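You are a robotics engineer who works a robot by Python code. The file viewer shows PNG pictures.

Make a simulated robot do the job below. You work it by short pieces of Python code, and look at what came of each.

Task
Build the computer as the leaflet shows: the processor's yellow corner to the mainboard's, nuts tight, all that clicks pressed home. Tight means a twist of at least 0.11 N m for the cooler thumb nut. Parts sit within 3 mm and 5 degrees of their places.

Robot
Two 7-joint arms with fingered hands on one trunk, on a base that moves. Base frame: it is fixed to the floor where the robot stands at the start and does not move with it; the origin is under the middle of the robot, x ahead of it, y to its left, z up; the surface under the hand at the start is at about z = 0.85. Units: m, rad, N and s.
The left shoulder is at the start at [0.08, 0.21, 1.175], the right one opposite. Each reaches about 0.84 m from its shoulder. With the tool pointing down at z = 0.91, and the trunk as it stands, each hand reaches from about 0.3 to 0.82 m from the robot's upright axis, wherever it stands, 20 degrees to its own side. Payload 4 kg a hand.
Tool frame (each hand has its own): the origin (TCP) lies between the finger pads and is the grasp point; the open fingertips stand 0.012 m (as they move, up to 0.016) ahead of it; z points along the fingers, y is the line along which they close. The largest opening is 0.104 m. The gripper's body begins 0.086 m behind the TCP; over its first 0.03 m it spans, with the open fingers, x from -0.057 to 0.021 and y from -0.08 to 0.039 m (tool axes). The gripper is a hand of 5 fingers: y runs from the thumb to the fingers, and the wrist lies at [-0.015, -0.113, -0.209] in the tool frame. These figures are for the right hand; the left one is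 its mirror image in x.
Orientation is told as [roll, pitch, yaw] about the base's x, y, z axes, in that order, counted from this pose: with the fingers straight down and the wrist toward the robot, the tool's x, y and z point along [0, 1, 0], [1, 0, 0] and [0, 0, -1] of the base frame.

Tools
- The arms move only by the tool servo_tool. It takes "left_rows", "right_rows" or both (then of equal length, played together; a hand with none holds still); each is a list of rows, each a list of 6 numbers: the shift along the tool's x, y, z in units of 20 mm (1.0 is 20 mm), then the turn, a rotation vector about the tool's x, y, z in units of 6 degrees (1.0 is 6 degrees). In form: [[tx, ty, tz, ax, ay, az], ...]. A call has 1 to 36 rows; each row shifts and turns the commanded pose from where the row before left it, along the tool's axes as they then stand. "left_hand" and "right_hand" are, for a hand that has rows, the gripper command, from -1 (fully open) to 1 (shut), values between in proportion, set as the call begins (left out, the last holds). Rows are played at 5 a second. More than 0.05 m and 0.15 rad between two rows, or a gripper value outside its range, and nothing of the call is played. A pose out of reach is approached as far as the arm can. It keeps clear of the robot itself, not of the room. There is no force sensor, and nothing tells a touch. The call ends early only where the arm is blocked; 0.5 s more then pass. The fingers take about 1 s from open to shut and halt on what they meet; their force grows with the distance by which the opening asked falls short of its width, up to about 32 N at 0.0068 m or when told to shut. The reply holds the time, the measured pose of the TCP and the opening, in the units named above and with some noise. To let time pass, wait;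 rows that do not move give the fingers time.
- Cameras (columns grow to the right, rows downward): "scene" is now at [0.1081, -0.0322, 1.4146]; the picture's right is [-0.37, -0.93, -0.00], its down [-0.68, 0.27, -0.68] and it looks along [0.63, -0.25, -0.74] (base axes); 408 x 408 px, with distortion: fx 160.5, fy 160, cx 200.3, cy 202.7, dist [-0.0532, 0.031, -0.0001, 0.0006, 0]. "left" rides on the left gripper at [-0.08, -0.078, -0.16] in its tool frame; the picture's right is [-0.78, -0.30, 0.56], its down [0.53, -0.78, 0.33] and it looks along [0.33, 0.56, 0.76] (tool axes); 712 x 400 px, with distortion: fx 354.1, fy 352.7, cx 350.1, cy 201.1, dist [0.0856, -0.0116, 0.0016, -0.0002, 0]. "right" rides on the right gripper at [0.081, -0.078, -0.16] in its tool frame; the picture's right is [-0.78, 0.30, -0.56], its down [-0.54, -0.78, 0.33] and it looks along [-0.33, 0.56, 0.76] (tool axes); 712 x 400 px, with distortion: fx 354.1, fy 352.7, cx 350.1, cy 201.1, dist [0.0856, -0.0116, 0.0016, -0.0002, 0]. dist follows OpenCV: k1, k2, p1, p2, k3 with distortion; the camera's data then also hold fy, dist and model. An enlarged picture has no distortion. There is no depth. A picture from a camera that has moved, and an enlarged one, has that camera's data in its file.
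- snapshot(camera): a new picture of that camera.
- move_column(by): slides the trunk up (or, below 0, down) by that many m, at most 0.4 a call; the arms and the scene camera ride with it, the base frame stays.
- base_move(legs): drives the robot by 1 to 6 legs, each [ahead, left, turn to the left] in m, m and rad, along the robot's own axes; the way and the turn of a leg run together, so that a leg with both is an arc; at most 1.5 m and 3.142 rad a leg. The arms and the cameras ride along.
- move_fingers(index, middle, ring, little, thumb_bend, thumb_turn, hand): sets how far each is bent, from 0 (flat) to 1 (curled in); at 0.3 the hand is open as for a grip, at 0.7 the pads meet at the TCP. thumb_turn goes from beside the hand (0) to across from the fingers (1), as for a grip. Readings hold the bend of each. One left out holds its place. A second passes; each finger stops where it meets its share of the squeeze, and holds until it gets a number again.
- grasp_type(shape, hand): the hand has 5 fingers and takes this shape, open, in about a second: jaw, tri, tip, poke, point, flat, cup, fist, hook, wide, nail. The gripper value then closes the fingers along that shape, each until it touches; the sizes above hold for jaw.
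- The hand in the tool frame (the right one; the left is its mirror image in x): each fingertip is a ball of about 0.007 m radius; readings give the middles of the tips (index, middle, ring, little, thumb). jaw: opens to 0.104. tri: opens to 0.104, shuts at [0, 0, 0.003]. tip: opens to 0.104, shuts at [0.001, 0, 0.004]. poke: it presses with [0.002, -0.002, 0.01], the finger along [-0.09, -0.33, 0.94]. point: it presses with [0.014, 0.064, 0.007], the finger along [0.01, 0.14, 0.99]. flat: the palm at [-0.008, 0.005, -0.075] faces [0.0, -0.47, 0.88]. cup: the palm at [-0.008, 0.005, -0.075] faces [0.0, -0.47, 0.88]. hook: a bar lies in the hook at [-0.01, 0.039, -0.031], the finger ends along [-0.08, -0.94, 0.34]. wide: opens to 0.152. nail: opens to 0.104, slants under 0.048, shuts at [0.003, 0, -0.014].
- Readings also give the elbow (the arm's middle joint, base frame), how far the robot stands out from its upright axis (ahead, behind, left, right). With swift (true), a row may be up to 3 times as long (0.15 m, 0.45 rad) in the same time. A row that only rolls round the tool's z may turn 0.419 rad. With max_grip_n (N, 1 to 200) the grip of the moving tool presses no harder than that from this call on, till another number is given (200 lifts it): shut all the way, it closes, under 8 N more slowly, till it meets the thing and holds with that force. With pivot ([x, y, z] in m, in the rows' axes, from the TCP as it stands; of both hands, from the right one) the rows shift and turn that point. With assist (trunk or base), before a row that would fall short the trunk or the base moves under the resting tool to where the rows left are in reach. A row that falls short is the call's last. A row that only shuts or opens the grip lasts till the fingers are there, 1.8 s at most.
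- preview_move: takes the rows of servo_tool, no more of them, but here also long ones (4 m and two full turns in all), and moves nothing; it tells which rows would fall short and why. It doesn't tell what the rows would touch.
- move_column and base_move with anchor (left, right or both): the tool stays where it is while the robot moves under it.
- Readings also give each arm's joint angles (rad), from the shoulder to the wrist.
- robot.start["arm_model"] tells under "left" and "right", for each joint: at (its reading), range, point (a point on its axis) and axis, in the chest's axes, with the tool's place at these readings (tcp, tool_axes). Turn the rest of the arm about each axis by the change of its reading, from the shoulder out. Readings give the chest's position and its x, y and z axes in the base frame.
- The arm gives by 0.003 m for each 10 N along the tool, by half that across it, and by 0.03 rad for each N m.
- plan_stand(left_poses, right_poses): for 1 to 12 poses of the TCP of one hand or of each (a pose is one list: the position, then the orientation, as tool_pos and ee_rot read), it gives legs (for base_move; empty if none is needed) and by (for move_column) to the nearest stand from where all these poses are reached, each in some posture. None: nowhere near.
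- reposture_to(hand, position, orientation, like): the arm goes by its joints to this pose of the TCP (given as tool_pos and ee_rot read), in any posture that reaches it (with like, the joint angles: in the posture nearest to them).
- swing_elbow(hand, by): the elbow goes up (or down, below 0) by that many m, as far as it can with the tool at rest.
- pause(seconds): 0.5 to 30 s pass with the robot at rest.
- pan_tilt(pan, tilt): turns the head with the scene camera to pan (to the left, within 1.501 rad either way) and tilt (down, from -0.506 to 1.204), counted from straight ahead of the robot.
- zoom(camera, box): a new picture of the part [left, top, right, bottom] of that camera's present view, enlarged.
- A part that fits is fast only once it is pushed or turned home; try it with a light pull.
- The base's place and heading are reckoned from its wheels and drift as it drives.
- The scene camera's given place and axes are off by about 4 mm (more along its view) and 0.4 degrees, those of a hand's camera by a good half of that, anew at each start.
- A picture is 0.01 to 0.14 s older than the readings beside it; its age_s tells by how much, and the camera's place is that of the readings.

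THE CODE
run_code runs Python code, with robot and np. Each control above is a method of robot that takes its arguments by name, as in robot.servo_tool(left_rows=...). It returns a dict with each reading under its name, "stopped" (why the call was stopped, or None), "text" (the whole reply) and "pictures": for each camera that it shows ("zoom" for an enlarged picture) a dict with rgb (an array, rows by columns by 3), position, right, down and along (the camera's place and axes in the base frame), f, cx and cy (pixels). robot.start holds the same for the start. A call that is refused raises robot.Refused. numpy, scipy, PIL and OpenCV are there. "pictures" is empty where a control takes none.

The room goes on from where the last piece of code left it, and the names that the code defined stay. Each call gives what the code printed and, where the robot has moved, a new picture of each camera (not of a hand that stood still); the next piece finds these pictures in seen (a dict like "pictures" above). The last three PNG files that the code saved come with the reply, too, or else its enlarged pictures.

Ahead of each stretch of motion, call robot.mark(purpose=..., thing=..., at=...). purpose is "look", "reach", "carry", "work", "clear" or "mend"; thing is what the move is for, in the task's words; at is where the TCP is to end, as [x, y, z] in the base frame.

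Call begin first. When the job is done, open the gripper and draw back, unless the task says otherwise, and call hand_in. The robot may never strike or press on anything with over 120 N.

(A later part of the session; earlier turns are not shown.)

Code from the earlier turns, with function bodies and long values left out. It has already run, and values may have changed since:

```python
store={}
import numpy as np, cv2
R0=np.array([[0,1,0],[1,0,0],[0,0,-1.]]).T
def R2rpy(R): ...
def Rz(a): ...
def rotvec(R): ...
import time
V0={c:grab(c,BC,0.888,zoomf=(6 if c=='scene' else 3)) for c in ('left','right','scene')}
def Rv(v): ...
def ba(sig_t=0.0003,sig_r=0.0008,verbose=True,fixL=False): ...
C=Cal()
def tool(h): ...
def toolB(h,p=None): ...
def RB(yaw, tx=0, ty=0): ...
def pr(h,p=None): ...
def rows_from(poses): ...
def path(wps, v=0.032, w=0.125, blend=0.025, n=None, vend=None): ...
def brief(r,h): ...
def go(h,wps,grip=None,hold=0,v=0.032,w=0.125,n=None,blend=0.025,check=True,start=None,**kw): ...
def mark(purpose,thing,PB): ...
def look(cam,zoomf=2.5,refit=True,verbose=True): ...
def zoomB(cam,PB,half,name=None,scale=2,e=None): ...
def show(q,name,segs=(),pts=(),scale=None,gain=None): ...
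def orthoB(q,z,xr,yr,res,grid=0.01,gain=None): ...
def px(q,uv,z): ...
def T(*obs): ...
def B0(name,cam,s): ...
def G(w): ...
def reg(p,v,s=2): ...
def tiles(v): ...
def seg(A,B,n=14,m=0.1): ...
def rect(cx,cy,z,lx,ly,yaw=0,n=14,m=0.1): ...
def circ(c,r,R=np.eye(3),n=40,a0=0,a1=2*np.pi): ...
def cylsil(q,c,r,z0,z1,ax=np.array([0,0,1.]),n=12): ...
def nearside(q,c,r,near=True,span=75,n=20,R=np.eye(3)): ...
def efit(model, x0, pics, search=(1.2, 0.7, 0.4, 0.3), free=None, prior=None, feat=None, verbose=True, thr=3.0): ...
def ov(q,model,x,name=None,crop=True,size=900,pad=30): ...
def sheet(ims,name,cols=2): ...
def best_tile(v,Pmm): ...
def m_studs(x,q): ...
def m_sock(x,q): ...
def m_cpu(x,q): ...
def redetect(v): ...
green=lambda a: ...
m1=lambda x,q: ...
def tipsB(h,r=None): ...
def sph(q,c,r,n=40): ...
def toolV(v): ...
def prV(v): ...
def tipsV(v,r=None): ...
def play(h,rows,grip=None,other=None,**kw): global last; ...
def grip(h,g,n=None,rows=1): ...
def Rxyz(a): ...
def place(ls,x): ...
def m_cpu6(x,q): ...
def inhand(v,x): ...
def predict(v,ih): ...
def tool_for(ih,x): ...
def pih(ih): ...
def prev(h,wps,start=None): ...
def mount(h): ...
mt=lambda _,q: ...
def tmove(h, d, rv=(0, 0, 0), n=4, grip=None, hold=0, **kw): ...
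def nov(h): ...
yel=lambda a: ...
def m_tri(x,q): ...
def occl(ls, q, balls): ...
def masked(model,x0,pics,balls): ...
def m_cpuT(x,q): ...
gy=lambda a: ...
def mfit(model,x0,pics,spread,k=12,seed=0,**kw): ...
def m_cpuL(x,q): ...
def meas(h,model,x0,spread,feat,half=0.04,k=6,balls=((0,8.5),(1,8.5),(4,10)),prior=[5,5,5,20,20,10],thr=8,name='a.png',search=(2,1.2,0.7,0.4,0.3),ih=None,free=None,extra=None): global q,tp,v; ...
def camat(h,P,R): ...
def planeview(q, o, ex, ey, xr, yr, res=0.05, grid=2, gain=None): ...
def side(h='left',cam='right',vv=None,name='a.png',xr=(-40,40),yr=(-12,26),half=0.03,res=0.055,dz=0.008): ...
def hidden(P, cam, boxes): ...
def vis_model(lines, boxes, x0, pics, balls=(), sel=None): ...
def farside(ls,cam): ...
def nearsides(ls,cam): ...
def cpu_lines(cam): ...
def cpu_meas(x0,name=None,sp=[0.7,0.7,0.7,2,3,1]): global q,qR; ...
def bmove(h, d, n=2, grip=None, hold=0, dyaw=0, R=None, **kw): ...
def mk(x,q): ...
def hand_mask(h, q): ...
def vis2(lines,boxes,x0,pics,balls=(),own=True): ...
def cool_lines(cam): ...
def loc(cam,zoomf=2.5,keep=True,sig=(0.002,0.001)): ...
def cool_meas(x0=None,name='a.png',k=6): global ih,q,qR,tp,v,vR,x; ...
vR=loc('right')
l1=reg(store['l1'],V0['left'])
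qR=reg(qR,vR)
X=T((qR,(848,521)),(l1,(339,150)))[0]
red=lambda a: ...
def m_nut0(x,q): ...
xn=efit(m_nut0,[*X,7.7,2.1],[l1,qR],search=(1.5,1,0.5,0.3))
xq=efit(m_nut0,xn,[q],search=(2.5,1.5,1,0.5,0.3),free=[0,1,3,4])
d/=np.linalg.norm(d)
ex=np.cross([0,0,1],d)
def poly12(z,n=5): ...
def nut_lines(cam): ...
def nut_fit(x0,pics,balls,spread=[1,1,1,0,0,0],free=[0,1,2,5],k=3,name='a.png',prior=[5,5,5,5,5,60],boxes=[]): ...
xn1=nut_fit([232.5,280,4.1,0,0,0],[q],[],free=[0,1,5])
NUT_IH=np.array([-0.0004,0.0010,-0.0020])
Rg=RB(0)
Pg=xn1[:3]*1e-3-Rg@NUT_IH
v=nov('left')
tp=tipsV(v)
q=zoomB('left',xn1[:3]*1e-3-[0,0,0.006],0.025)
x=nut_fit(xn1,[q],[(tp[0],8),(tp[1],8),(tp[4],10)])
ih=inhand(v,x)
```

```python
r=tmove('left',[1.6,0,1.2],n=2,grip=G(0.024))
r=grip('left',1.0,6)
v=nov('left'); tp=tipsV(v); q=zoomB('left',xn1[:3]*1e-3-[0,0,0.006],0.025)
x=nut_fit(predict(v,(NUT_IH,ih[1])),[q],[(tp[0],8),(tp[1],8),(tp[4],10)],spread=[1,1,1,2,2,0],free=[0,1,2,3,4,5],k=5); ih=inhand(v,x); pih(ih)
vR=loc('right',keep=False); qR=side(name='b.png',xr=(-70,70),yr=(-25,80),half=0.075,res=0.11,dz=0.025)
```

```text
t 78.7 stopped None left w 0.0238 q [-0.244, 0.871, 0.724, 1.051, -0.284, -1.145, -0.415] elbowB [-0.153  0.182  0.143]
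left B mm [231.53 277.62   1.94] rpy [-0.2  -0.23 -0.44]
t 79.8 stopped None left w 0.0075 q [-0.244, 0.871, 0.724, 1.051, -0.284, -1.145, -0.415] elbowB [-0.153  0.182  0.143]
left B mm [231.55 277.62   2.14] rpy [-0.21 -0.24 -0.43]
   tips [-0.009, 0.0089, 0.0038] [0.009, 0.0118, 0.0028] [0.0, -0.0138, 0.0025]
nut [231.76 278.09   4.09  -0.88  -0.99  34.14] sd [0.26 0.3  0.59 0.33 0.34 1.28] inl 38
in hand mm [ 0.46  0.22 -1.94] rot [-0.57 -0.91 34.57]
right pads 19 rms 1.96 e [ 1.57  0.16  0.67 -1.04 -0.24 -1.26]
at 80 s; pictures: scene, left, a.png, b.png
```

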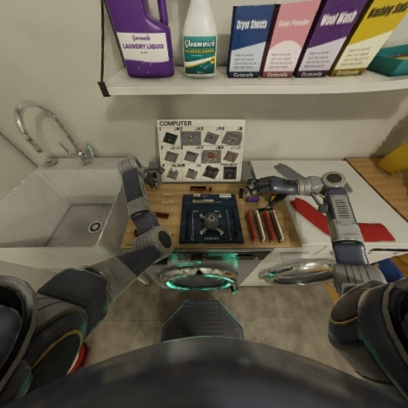

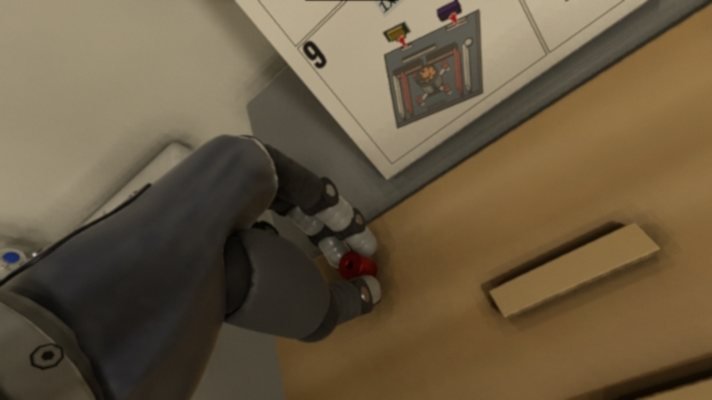

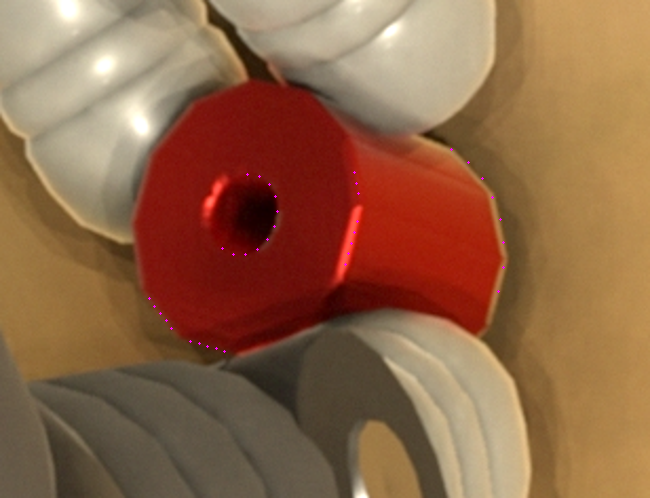

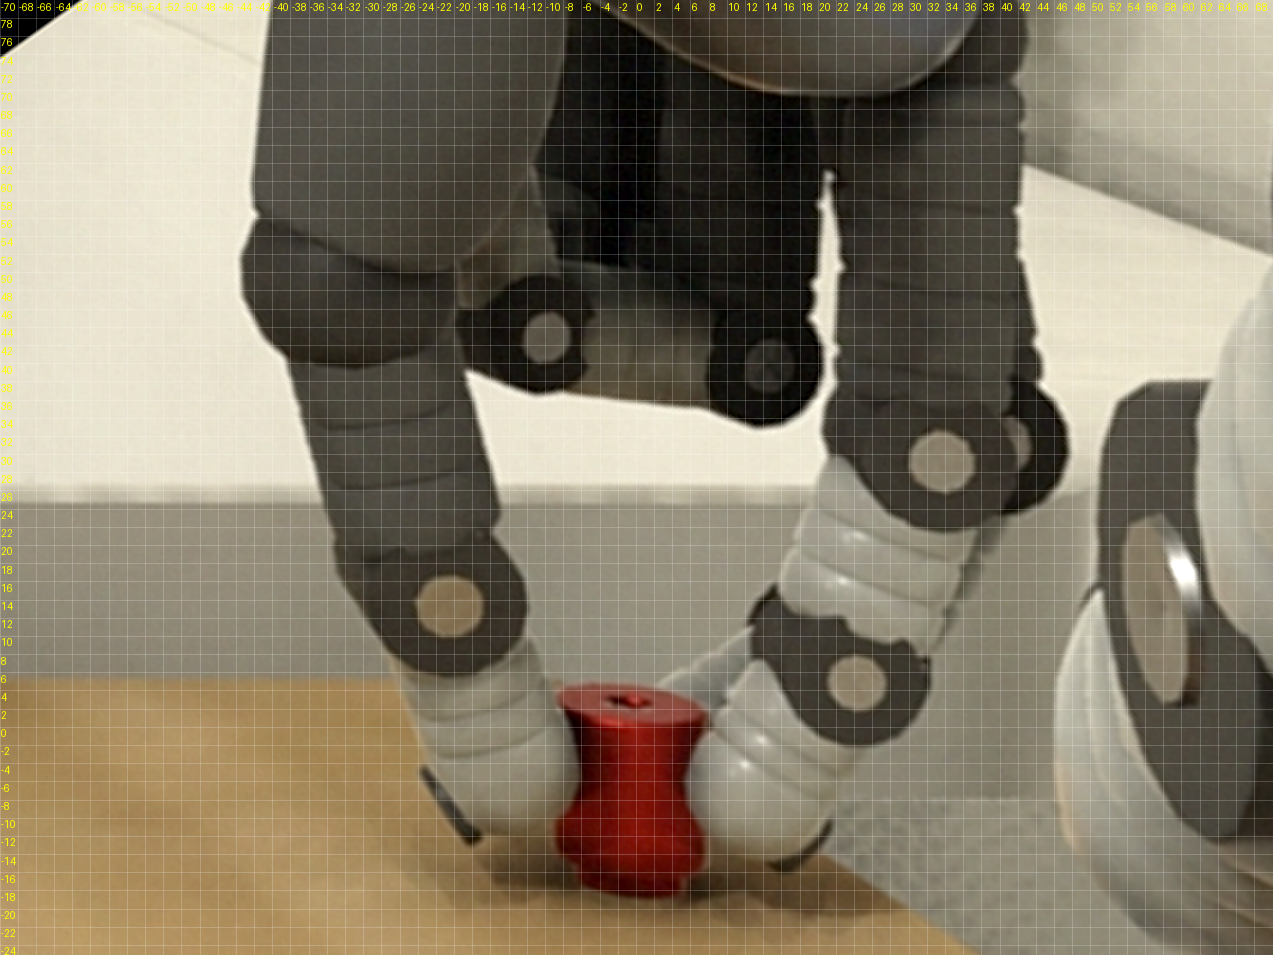

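```python
def nut_tool(ih,top,yaw):
    # tool pose that holds the nut upright with its top at top (mm), the hand turned to yaw
    a=ih[1][:,2]; R=RB(yaw); b=R@a; ax=np.cross(b,[0,0,1.]); R=Rv(ax)@R
    return np.array(top)*1e-3-R@ih[0],R
ih=(ih[0],R0.T@Rxyz([0,0,34.57]))
ST={'BL':np.array([40,40.]),'FL':np.array([-40,40.]),'BR':np.array([40,-40.]),'FR':np.array([-40,-40.])}
s=ST['BL']
mark('carry','cooler thumb nut',nut_tool(ih,[*s,44],5)[0])
r=go('left',[nut_tool(ih,[228,274,50],0),nut_tool(ih,[48,52,66],5),nut_tool(ih,[*s,50],5)],start=toolV(v),blend=0.015)
def nut_meas(h,other=None,free=[0,1,2,3,4,5],name='a.png',x0=None):
    global v,tp,q,ih,x,vR,qR
    v=loc(h); prV(v); tp=tipsV(v); x0=predict(v,ih) if x0 is None else x0
    q=zoomB(h,x0[:3]*1e-3-[0,0,0.01],0.024,e=v['e']); pics=[q]
    if other:
        vR=loc(other,keep=False); qR=zoomB(other,x0[:3]*1e-3-[0,0,0.012],0.025,e=vR['e']); pics.append(qR)
    x=nut_fit(x0,pics,[(tp[0],6.5),(tp[1],6.5),(tp[4],8)],spread=[0.7,0.7,0.7,2,2,0],free=free,k=4,name=name); ih=inhand(v,x); pih(ih)
nut_meas('left','right')
```

```text
t 83.1 stopped None left w 0.006 q [-1.08, 0.538, 0.62, 1.717, -0.614, -1.539, 0.358] elbowB [-0.309  0.119  0.082]
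left B mm [39.63 40.13 49.04] rpy [0.2  0.17 5.41]
left pads 28 rms 2.48 e [ 0.61 -0.41 -1.06  0.18 -0.18 -0.19]
left by pads: B mm [39.75 39.82 49.2 ] rpy [0.17 0.11 5.44]
right pads 14 rms 1.91 e [ 2.34 -0.39  1.16 -0.92 -0.08 -1.25]
nut [41.07 40.04 51.08 -1.24  0.34 43.42] sd [0.03 0.03 0.03 0.2  0.16 1.09] inl 78
in hand mm [ 0.1   1.33 -1.89] rot [-1.44  0.36 37.98]
at 83 s; pictures: scene, left, a.png
```

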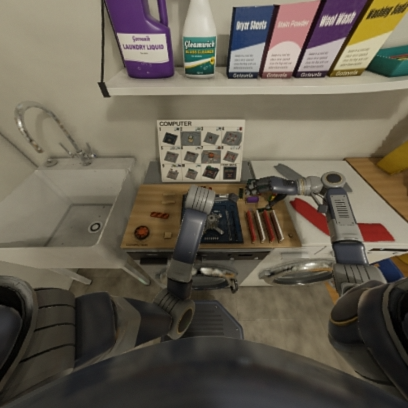

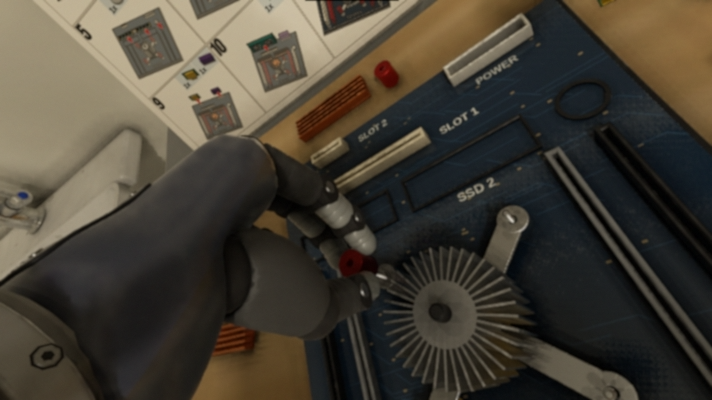

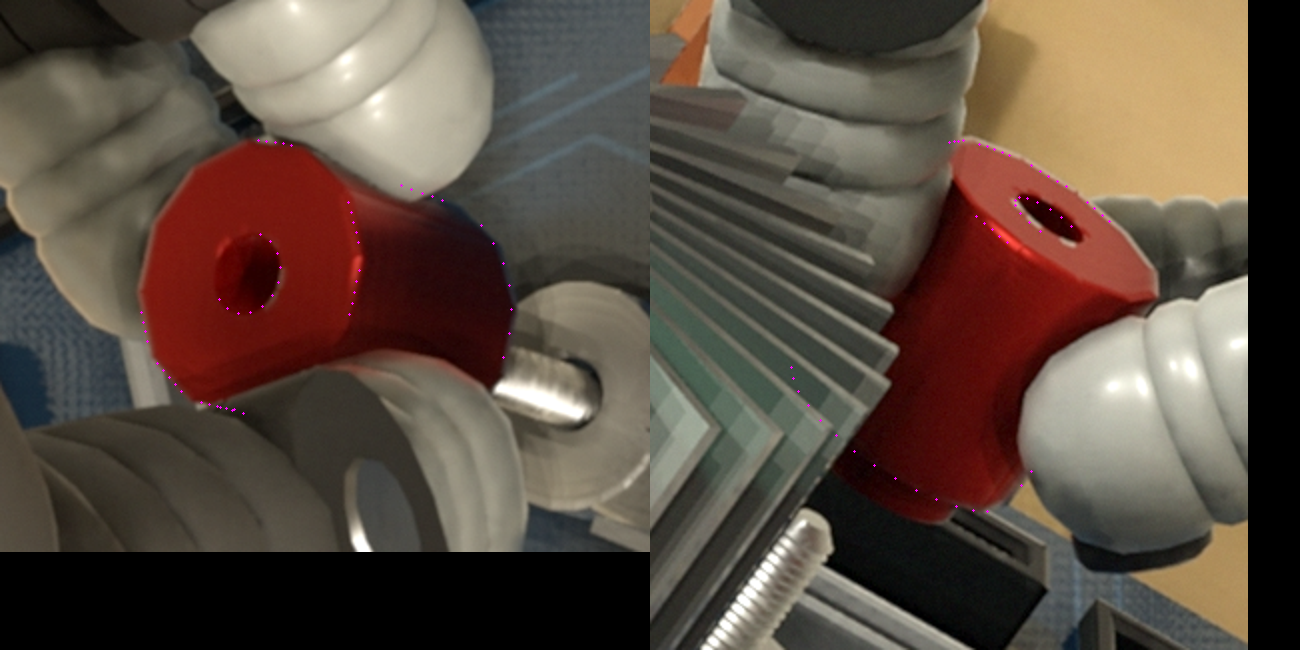

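```python
def occl(ls,q,balls):
    out=[]
    for l in ls:
        ok=np.ones(len(l),bool); d=l-q['position']; D=np.linalg.norm(d,axis=1); d=d/D[:,None]
        for c,r in balls:
            w=np.array(c)-q['position']; t=d@w; m=np.linalg.norm(w-t[:,None]*d,axis=1)
            ok&=~((m<r)&(t-np.sqrt(np.maximum(r*r-m*m,0))<D+0.5))
        out.append(ok)
    return out
t0=time.time(); ba(verbose=False)
st={}
for vv in C.views:
    ids=vv['ids'][vv['ids']>=0]
    if 'r' not in vv or len(ids)!=len(vv['r']): continue
    for i,rr in zip(ids,vv['r']): st.setdefault(i,[]).append(np.linalg.norm(rr))
bad=[i for i in range(len(C.L)) if i not in st or len(st[i])<2 or np.median(st[i])>1.3]
print(len(C.L),len(C.views),[(i,np.round(C.L[i]*1e3).tolist(),len(st.get(i,[])),round(float(np.median(st.get(i,[0]))),1)) for i in bad])
for vv in C.views:
    k=np.where(vv['ids']>=0)[0]
    if 'r' in vv and len(k)==len(vv['r']):
        vv['ids'][k[np.linalg.norm(vv['r'],axis=1)>3]]=-1
    vv['ids'][np.isin(vv['ids'],bad)]=-1
C.L[bad]+=10; C.L0[[b for b in bad if b<len(C.L0)]]+=10
ba(); print(time.time()-t0)
nut_meas('left','right')
```

```text
67 35 [(5, [81.0, 100.0], 17, 1.3), (7, [157.0, 45.0], 1, 0.1), (47, [167.0, 79.0], 1, 0.0), (48, [130.0, 81.0], 1, 0.0), (50, [121.0, -17.0], 2, 8.5), (53, [157.0, 74.0], 1, 0.0), (62, [167.0, 122.0], 1, 0.0), (64, [79.0, -70.0], 1, 0.0), (65, [71.0, 97.0], 1, 0.0)]
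left mrad/mm [-2.57 -1.88  3.62  2.22  0.02 -1.92] sd [0.8  0.78 0.86 0.53 0.63 0.63]
right mrad/mm [ 2.64  1.16 -0.45  2.63 -1.24  1.35] sd [1.08 0.98 0.98 0.75 0.53 0.56]
scene mrad/mm [ 0.67 -3.52 -0.72 -6.16  5.3  -1.95] sd [1.12 1.22 1.12 0.72 0.91 0.68]
z 0.8769 sd 0.0008 tilt [-0.0006  0.0001] board [[0.5099, -0.2205, -0.3216], [0.5099, -0.2205, -0.3208]] cost 527 n 2310
   scene 1 49 rms 0.31 e [ 0.11 -0.35 -0.19 -0.02 -0.09  0.42]
   left 1 23 rms 0.47 e [-0.44 -0.29  1.29  0.09  1.26  0.44]
   left 1 23 rms 0.49 e [-0.44 -0.29  1.28  0.09  1.26  0.44]
   left 1 23 rms 0.56 e [-0.81  0.68 -1.56 -0.87 -0.66 -0.09]
   left 1 19 rms 0.73 e [ 0.21 -1.34  0.49 -0.59  0.08 -0.7 ]
   left 1 17 rms 0.48 e [-0.95  0.56 -0.45 -0.57  0.53 -0.61]
   right 1 14 rms 0.78 e [ 1.29  0.09  0.71 -0.69 -0.1  -0.72]
   left 1 25 rms 0.65 e [ 0.84 -0.42 -1.04  0.25 -0.18 -0.09]
0.8926868438720703
left pads 26 rms 0.88 e [ 0.7  -0.39 -1.04  0.25 -0.21 -0.09]
left by pads: B mm [39.92 39.58 48.73] rpy [0.16 0.1  5.41]
right pads 12 rms 2.08 e [ 1.26 -0.61  1.01 -0.56 -0.27 -0.83]
nut [40.91 39.76 51.48 -1.1   1.13 43.32] sd [0.02 0.03 0.02 0.15 0.11 0.81] inl 143
in hand mm [ 0.1   1.   -2.75] rot [-1.29  1.15 37.9 ]
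at 83 s; pictures: a.png
```

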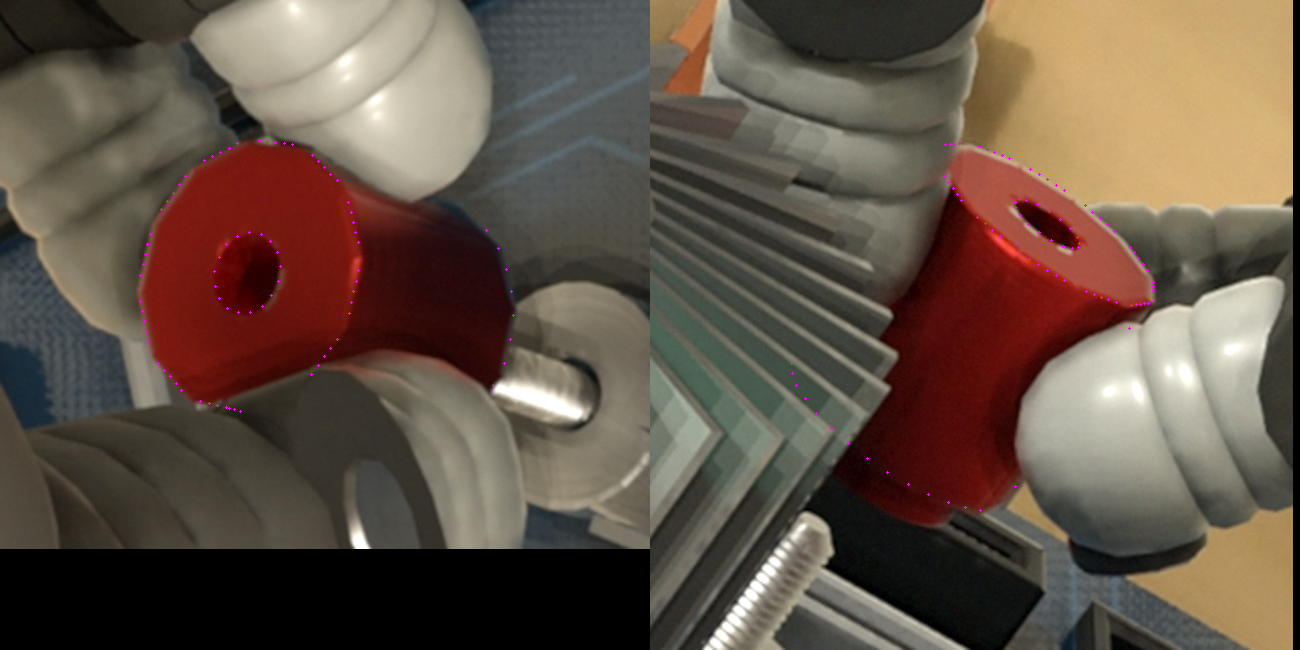

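```python
mark('work','cooler thumb nut',nut_tool(ih,[*s,34.4],5)[0])
r=go('left',[nut_tool(ih,[*s,45.6],6)],start=toolV(v),n=3,check=False)
nut_meas('left','right'); print('mouth',place([np.array([[0,0,-20.]])],x)[0])
```

```text
t 84.1 stopped None left w 0.006 q [-1.086, 0.529, 0.614, 1.705, -0.632, -1.534, 0.375] elbowB [-0.31   0.121  0.081]
left B mm [37.83 40.42 42.42] rpy [1.26 0.18 5.89]
left pads 25 rms 0.87 e [ 1.49 -0.73 -0.48 -0.25 -0.99 -0.46]
left by pads: B mm [38.77 39.96 43.35] rpy [1.25 0.08 5.88]
right pads 11 rms 2.22 e [ 1.16 -0.86  1.17 -0.43 -0.1  -0.82]
nut [39.78 40.15 46.06  0.18  0.5  45.41] sd [0.02 0.03 0.02 0.14 0.12 0.8 ] inl 150
in hand mm [ 0.14  1.02 -2.71] rot [-0.83  1.23 39.51]
mouth [[39.6117 40.0742 26.0631]]
at 84 s; pictures: scene, left, a.png
```

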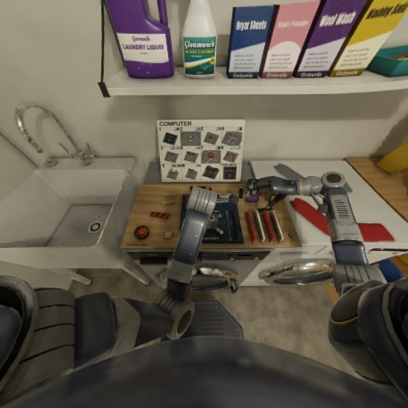

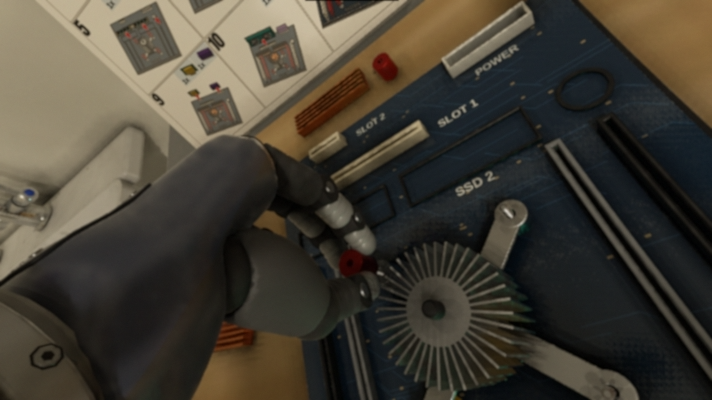

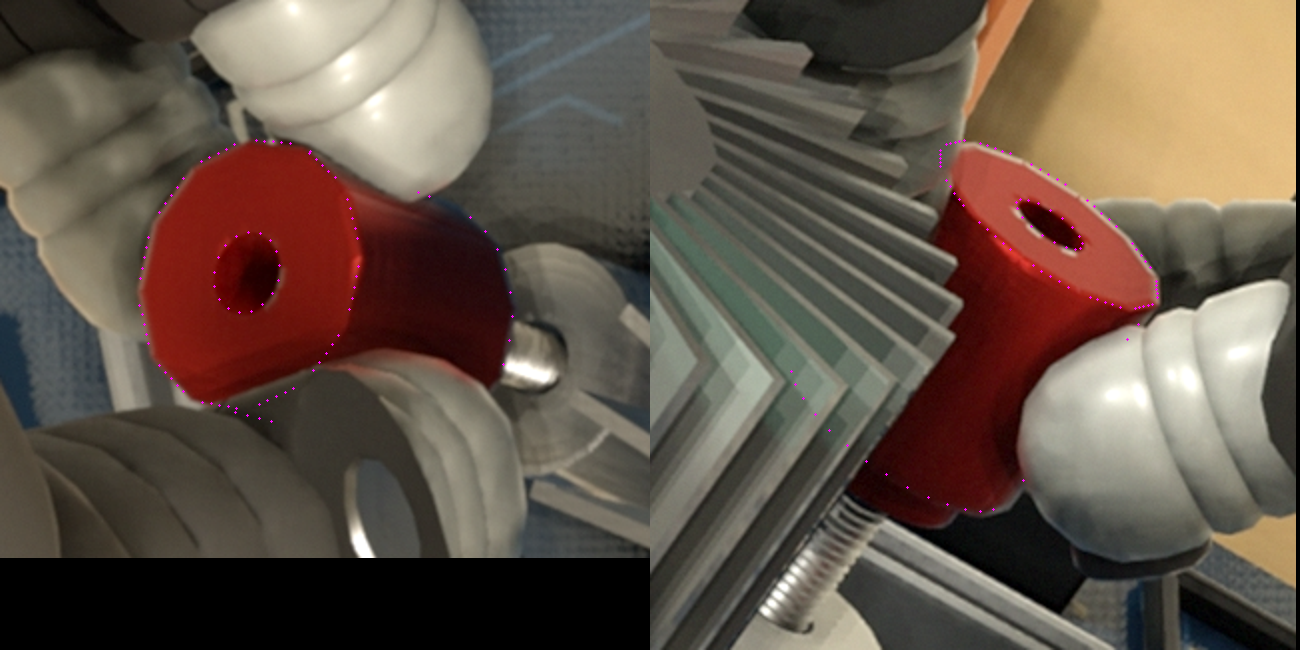

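```python
r=bmove('left',[0.2,0,-6],n=3,R=toolV(v)[1])
nut_meas('left','right'); print('mouth',place([np.array([[0,0,-20.]])],x)[0])
```

```text
t 85.1 stopped None left w 0.0061 q [-1.087, 0.515, 0.616, 1.702, -0.625, -1.522, 0.386] elbowB [-0.313  0.125  0.079]
left B mm [37.8  40.12 36.87] rpy [1.17 0.19 5.92]
left pads 28 rms 1.06 e [ 1.4  -1.61 -0.14 -0.71 -0.66  0.15]
left by pads: B mm [38.9  40.58 37.59] rpy [1.22 0.08 5.91]
right pads 12 rms 2.26 e [ 1.31 -0.72  1.1  -0.49 -0.22 -0.87]
nut [39.94 40.86 40.21 -0.04  0.58 75.54] sd [0.02 0.02 0.02 0.16 0.12 0.66] inl 140
in hand mm [ 0.23  1.06 -2.62] rot [-0.53  1.69 69.62]
mouth [[39.9035 40.6642 20.2128]]
at 85 s; pictures: scene, left, a.png
```

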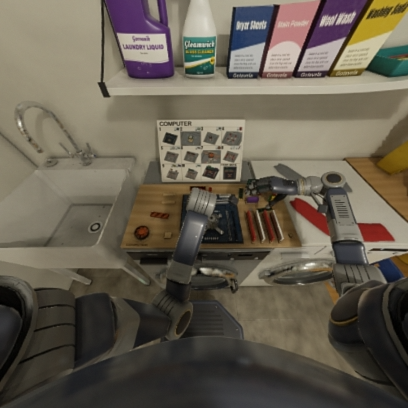

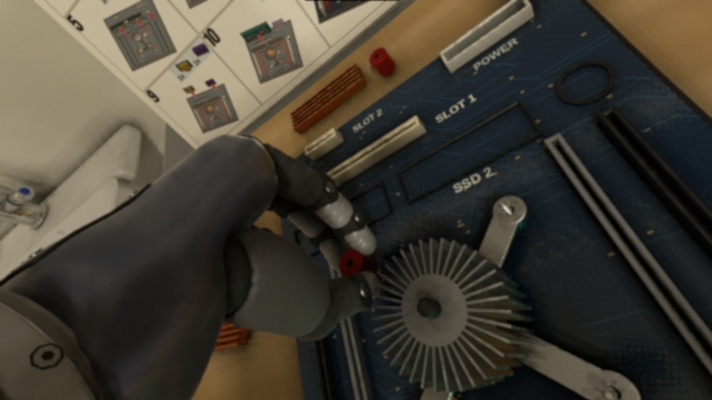

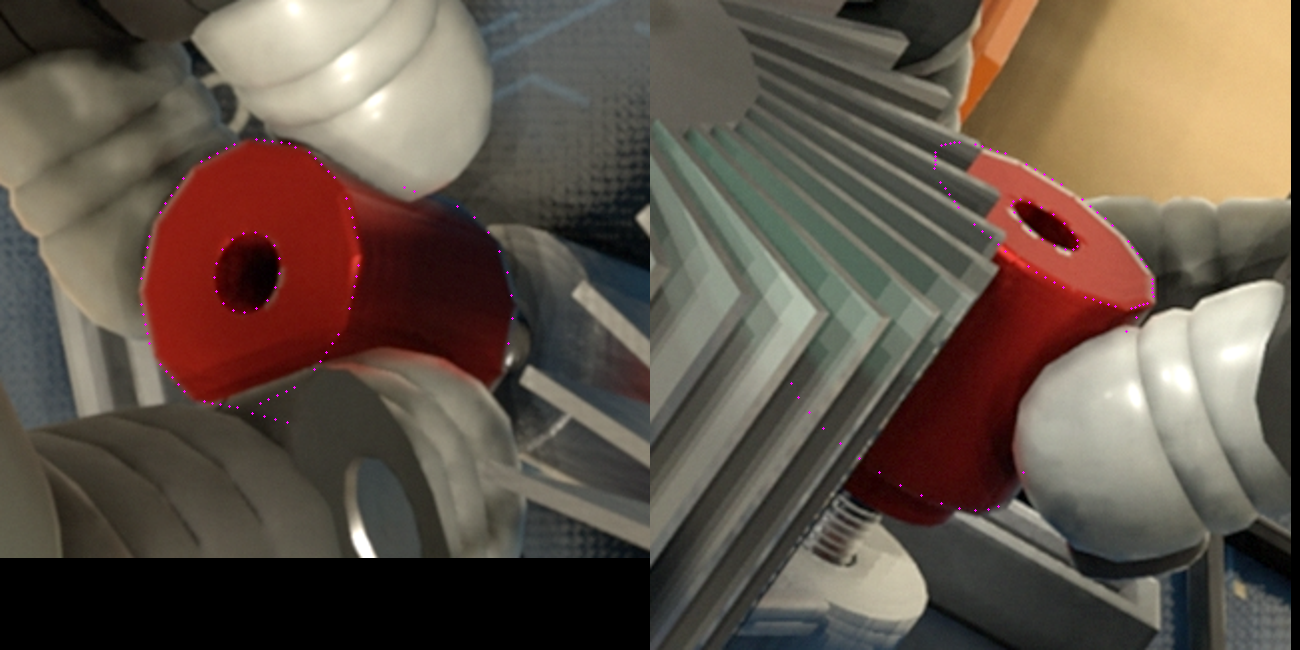

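```python
r=bmove('left',[0,-0.4,-5.5],n=3,R=toolV(v)[1])
nut_meas('left','right'); print('mouth',place([np.array([[0,0,-20.]])],x)[0])
```

```text
t 86.2 stopped None left w 0.0068 q [-1.089, 0.508, 0.614, 1.689, -0.627, -1.508, 0.394] elbowB [-0.314  0.128  0.078]
left B mm [37.54 40.34 33.1 ] rpy [ 1.48 -0.16  5.85]
left pads 27 rms 0.94 e [-1.54 -1.35  2.13  0.32 -2.03  0.76]
left by pads: B mm [39.34 39.85 33.13] rpy [ 1.63 -0.09  5.83]
right pads 13 rms 2.07 e [ 1.36 -0.45  0.8  -0.66 -0.36 -1.05]
nut [40.   39.92 36.76  0.14 -0.5  75.05] sd [0.02 0.02 0.02 0.15 0.1  0.7 ] inl 133
in hand mm [ 0.11  0.67 -3.63] rot [-0.35  1.06 69.22]
mouth [[39.9972 40.1038 16.7643]]
at 86 s; pictures: scene, left, a.png
```

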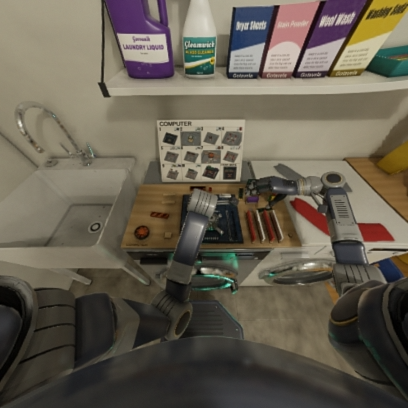

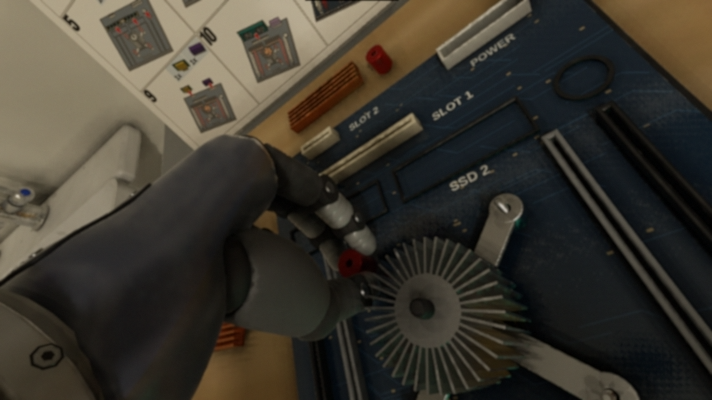

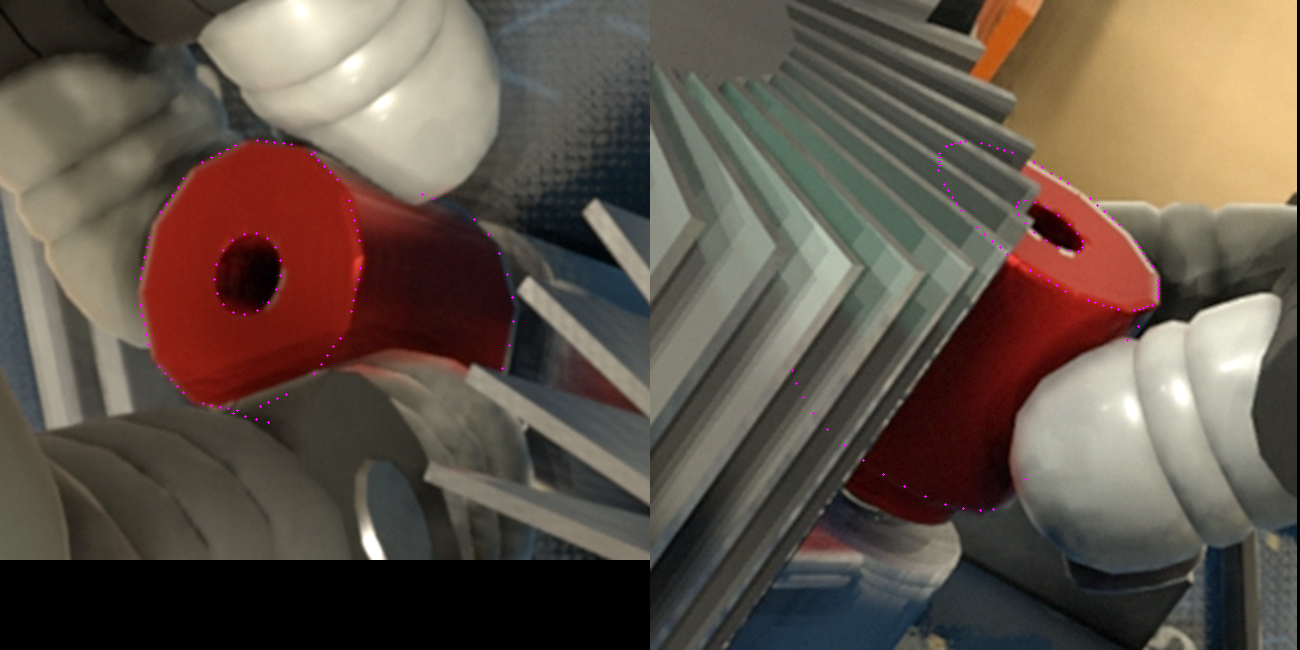

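```python
def spin_rows(cur,c,deg,n,dz=0.0):
    P,R=cur; c=np.array([c[0],c[1],0])*1e-3; poses=[]
    for k in range(n+1):
        Q=Rz(np.radians(deg*k/n)); poses.append((c+Q@(P-c)+[0,0,dz*1e-3*k/n],Q@R))
    return rows_from(poses)
r=play('left',spin_rows(toolV(v),s,-81,10,-0.2),1.0,max_grip_n=10)
nut_meas('left','right'); print('mouth',place([np.array([[0,0,-20.]])],x)[0])
```

```text
t 88.6 stopped None left w 0.0065 q [-0.646, 0.616, 0.599, 1.529, 0.272, -1.782, -1.134] elbowB [-0.241  0.141  0.092]
left B mm [39.2  41.32 32.18] rpy [  1.51  -0.35 -75.45]
left pads 17 rms 0.95 e [ -7.89  -4.13 -10.69  -0.62  -1.71   0.68]
left by pads: B mm [40.17 40.87 32.54] rpy [  1.48  -0.35 -74.65]
right pads 13 rms 2.09 e [ 1.43 -0.37  0.81 -0.67 -0.32 -0.9 ]
nut [40.28 39.74 35.85 -1.86 -0.16 -1.53] sd [0.02 0.02 0.02 0.18 0.15 0.91] inl 108
in hand mm [-0.1   1.14 -3.3 ] rot [-1.95  1.36 73.11]
mouth [[40.322  39.0893 15.8568]]
at 89 s; pictures: scene, left, a.png
```

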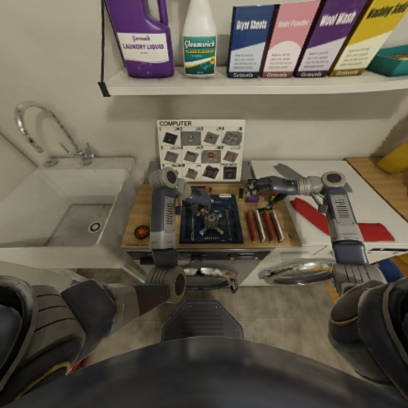

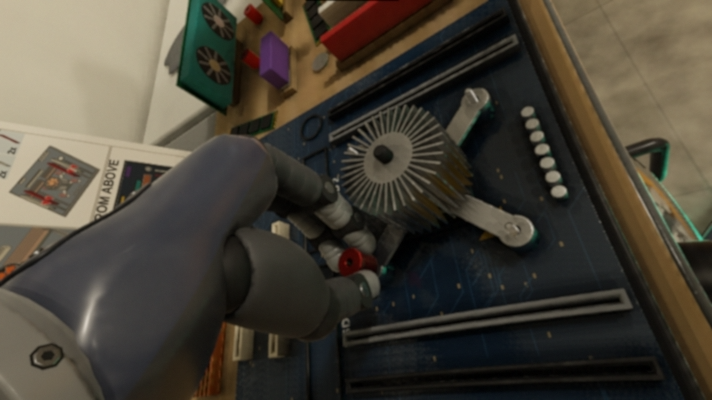

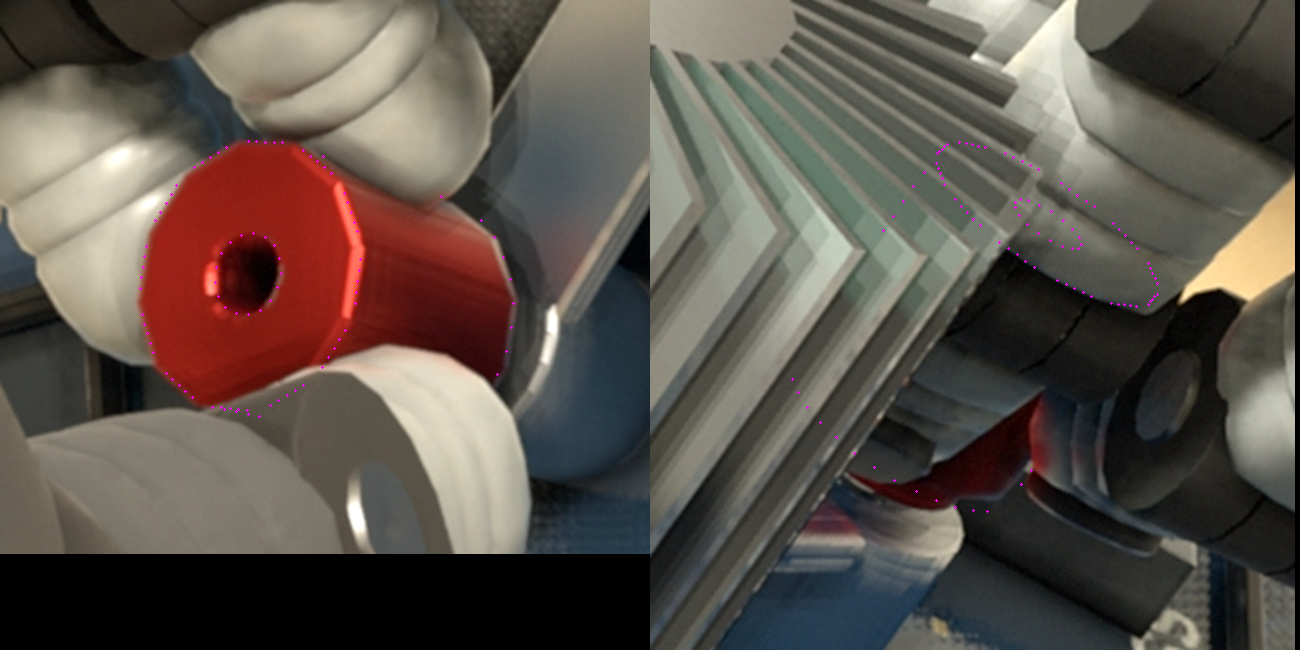

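```python
def nut_on(h,s,z0,name='a.png',balls=True,vv=None,boxes=False):
    global v,q,tp
    v=vv or loc(h); tp=tipsV(v); q=zoomB(h,np.array([*s,z0-8])*1e-3,0.02,e=v['e'])
    bl=[(tp[0],6.5),(tp[1],6.5),(tp[4],8)] if balls else []
    x=nut_fit([*s,z0,0,0,0],[q],bl,spread=[0,0,0.7,0,0,0],free=[2,5],k=3,name=name)
    xf=efit(vis2(nut_lines,[],x,[q],bl),x,[q],search=(0.5,0.3,0.2),thr=5,free=[0,1,2,5],verbose=False)
    P,R=toolV(v); yw=np.degrees(R2rpy(R)[2])
    print('  z %.2f phase %.1f | tool yaw %.1f z %.2f rel phase %.1f | free xyz'%(x[2],x[5]%30,yw,P[2]*1e3,(x[5]-yw)%30),np.round(xf[:3],2)); return x
x=nut_on('left',s,36,vv=v)
```

```text
nut [40.   40.   36.42  0.    0.   26.18] sd [0.02 0.78] inl 58
  z 36.42 phase 26.2 | tool yaw -74.7 z 32.54 rel phase 10.8 | free xyz [39.46 40.25 37.18]
at 89 s; pictures: a.png
```

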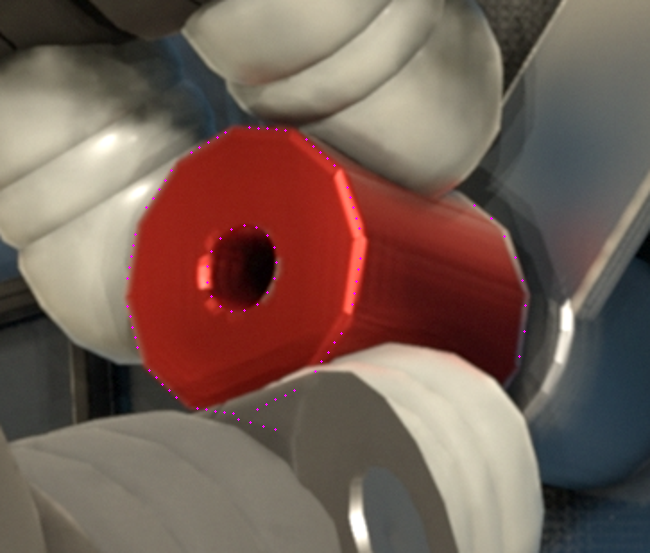

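```python
def roll(h,deg,n,g=None,pre=0,post=0,**kw):
    # deg: turn about the vertical, positive anticlockwise from above
    w=np.array({3:[.28,.44,.28],4:[.2,.3,.3,.2],5:[.14,.24,.24,.24,.14],6:[.11,.195,.195,.195,.195,.11]}[n])
    rows=[[0.0]*6]*pre+[[0,0,0,0,0,float(-deg*k/6)] for k in w]+[[0.0]*6]*post
    return play(h,rows,g,pivot=[0.0,0.001,0.0],**kw)
def back(h,s,yaw,z,v):
    P=np.array([*s,z])*1e-3-RB(yaw)@np.array([0,0.001,0])
    rows=[[0.0]*6]+rows_from(path([toolV(v),(P,RB(yaw))],n=11))
    return play(h,rows,G(0.019))
try:
    P,R=toolV(v); Rn=RB(-75.5); Pn=np.array([*s,33.0])*1e-3-Rn@np.array([0,0.001,0])
    rows=rows_from([(P,RB(-75.45,0,0)@(RB(-74.65).T@R)),(Pn,Rn)])
    w=[.14,.24,.24,.24,.14]
    r=play('left',rows+[[0,0,0,0,0,float(-81*k/6)] for k in w],G(0.019))
except robot.Refused as e: print('refused',e)
x=nut_on('left',s,36.4)
```

```text
t 90.2 stopped None left w 0.0189 q [-1.098, 0.497, 0.639, 1.707, -0.604, -1.492, 0.393] elbowB [-0.317  0.126  0.077]
left B mm [40.36 40.95 32.56] rpy [-0.03 -0.47  5.82]
left pads 25 rms 0.88 e [-1.2   2.22  2.29 -0.28  0.12 -0.32]
nut [40.   40.   36.47  0.    0.   -2.96] sd [0.02 0.84] inl 91
  z 36.47 phase 27.0 | tool yaw 5.7 z 32.68 rel phase 21.3 | free xyz [39.49 39.4  37.53]
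at 90 s; pictures: scene, left, a.png
```

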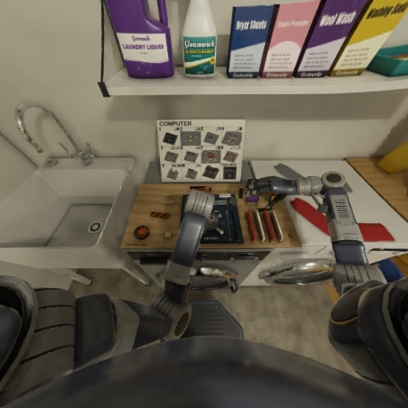

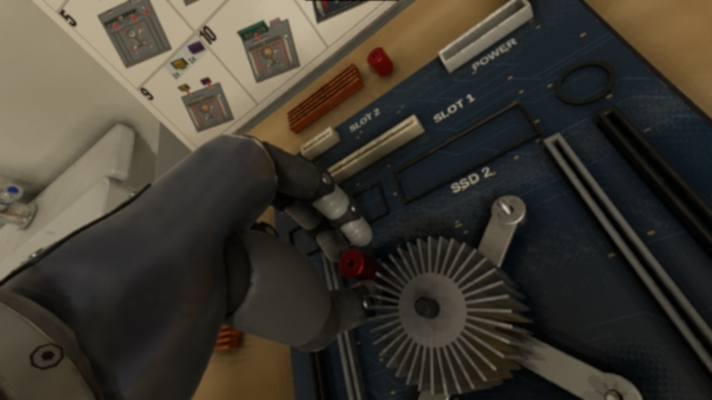

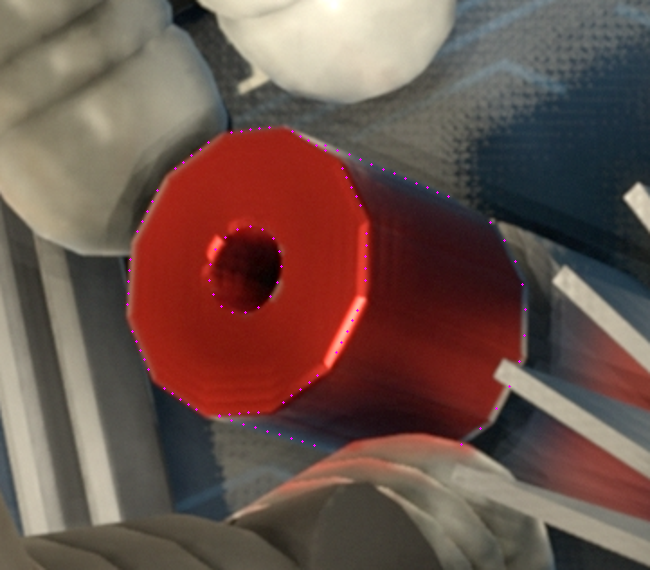

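```python
W5=[.14,.24,.24,.24,.14]
def fixrow(v,s,z,k=0.6):
    P,R=toolV(v); yw=np.degrees(R2rpy(R)[2]); Rn=RB(yw); Pn=np.array([*s,z])*1e-3-Rn@np.array([0,0.001,0])
    d=(Pn-P)@R*k; w=rotvec(R.T@Rn)*k
    if np.linalg.norm(d)<0.0004 and np.linalg.norm(w)<0.006: return [0.0]*6
    return [float(a) for a in np.r_[d/0.02,w/np.radians(6)]]
def turn(h,s,z,deg=81,force=22,post=0):
    global v
    play(h,[fixrow(v,s,z),[0.0]*6]+[[0,0,0,0,0,float(deg*k/6)] for k in W5]+[[0.0]*6]*post,1.0,max_grip_n=force)
def unturn(h,deg=81):
    play(h,[[0.0]*6]+[[0,0,0,0,0,float(-deg*k/6)] for k in W5],G(0.019))
log=[]
for i in range(2):
    turn('left',s,x[2]-3.6); unturn('left'); x=nut_on('left',s,x[2]-0.3); log.append(x)
```

```text
t 92.1 stopped None left w 0.0068 q [-0.627, 0.625, 0.583, 1.506, 0.279, -1.798, -1.121] elbowB [-0.239  0.144  0.097]
left B mm [39.12 43.28 30.58] rpy [ -0.06   0.27 -75.54]
t 94.6 stopped None left w 0.017 q [-1.105, 0.499, 0.646, 1.707, -0.606, -1.492, 0.389] elbowB [-0.317  0.125  0.078]
left B mm [39.03 40.14 31.68] rpy [ 0.07 -0.24  5.77]
left pads 25 rms 0.88 e [ 0.48  1.06 -0.32 -0.67 -0.27 -0.83]
nut [40.   40.   36.33  0.    0.   27.91] sd [0.03 0.7 ] inl 87
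  z 36.33 phase 27.9 | tool yaw 5.8 z 32.68 rel phase 22.2 | free xyz [39.45 39.37 37.41]
t 96.7 stopped None left w 0.0056 q [-0.644, 0.635, 0.611, 1.504, 0.262, -1.805, -1.134] elbowB [-0.237  0.14   0.098]
left B mm [38.71 41.94 31.28] rpy [ -0.31   0.16 -75.6 ]
t 99.2 stopped None left w 0.0185 q [-1.11, 0.504, 0.654, 1.705, -0.611, -1.492, 0.387] elbowB [-0.316  0.123  0.078]
left B mm [39.65 41.48 32.64] rpy [ 0.09 -0.26  5.92]
left pads 26 rms 0.86 e [-0.09  2.61  1.08  0.97 -0.24 -0.23]
nut [40.   40.   36.11  0.    0.   25.57] sd [0.03 0.91] inl 88
  z 36.11 phase 25.6 | tool yaw 5.8 z 32.09 rel phase 19.7 | free xyz [39.4  39.3  37.34]
at 99 s; pictures: scene, a.png
```

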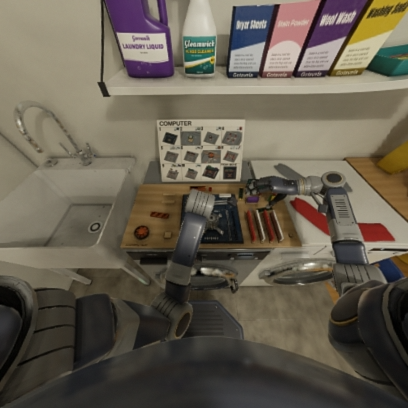

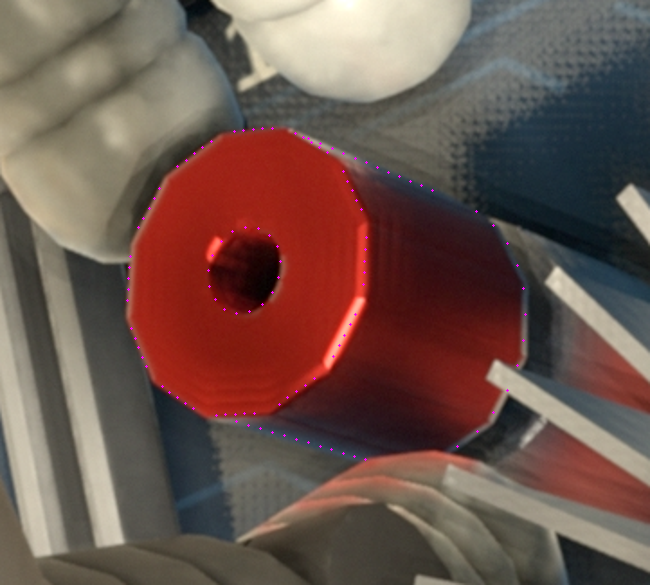

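```python
play('left',[fixrow(v,s,x[2]-3.6),[0.0]*6]+[[0,0,0,0,0,float(51*k/6)] for k in (.28,.44,.28)],1.0,max_grip_n=22)
TH=np.array([-0.0005,-0.0427,0.0034]); RO=0.0153
def orbit_start(s,yaw,gap=0.002,z=0.0275):
    R=RB(yaw); return np.array([s[0]*1e-3,s[1]*1e-3,z])-R[:,1]*(RO+gap)-R@TH,R
cur=toolB('left'); tgt=orbit_start(s,-45)
rows=[[0.0]*6]+rows_from(path([cur,tgt],n=4))
r=play('left',rows,G(0.068)); print(r['left_fingertips'])
x=nut_on('left',s,35.9,name='b.png')
vR=loc('right',keep=False)
q=zoomB('left',tp[4]*1e-3,0.035,e=v['e']); qR=zoomB('right',[0.05,0.03,0.035],0.05,e=vR['e'])
mt=lambda _,q:[sph(q,tp[4],8.3),circ([*s,x[2]],8)]
sheet([ov(q,mt,0,size=750,pad=90),ov(qR,mt,0,size=750,pad=150)],'a.png'); print(tp[4],np.linalg.norm(tp[4][:2]-s))
```

```text
t 101.3 stopped None left w 0.0047 q [-0.836, 0.513, 0.672, 1.7, 0.056, -1.578, -0.634] elbowB [-0.285  0.141  0.079]
left B mm [41.64 43.42 31.44] rpy [  0.29   0.26 -45.52]
t 104.0 stopped None left w 0.0672 q [-0.834, 0.572, 0.649, 1.611, 0.019, -1.534, -0.599] elbowB [-0.276  0.129  0.087]
left B mm [55.81 19.84 31.27] rpy [ -0.29   0.16 -44.79]
[[-0.0083, 0.0412, 0.0041], [0.0086, 0.041, 0.0054], [0.024, -0.0078, -0.0566], [0.0374, -0.0093, -0.0622], [0.0009, -0.042, 0.0026]]
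left pads 22 rms 3.61 e [-0.22 -0.3  -0.08 -0.21  0.01 -0.63]
nut [40.   40.   35.85  0.    0.    0.57] sd [0.04 1.24] inl 46
  z 35.85 phase 0.6 | tool yaw -44.8 z 31.88 rel phase 15.3 | free xyz [38.97 39.76 37.58]
right pads 14 rms 2.17 e [ 1.32 -0.32  0.98 -0.54 -0.   -0.84]
[26.4091 50.295  29.3922] 17.04989510352712
at 104 s; pictures: scene, left, b.png, a.png
```

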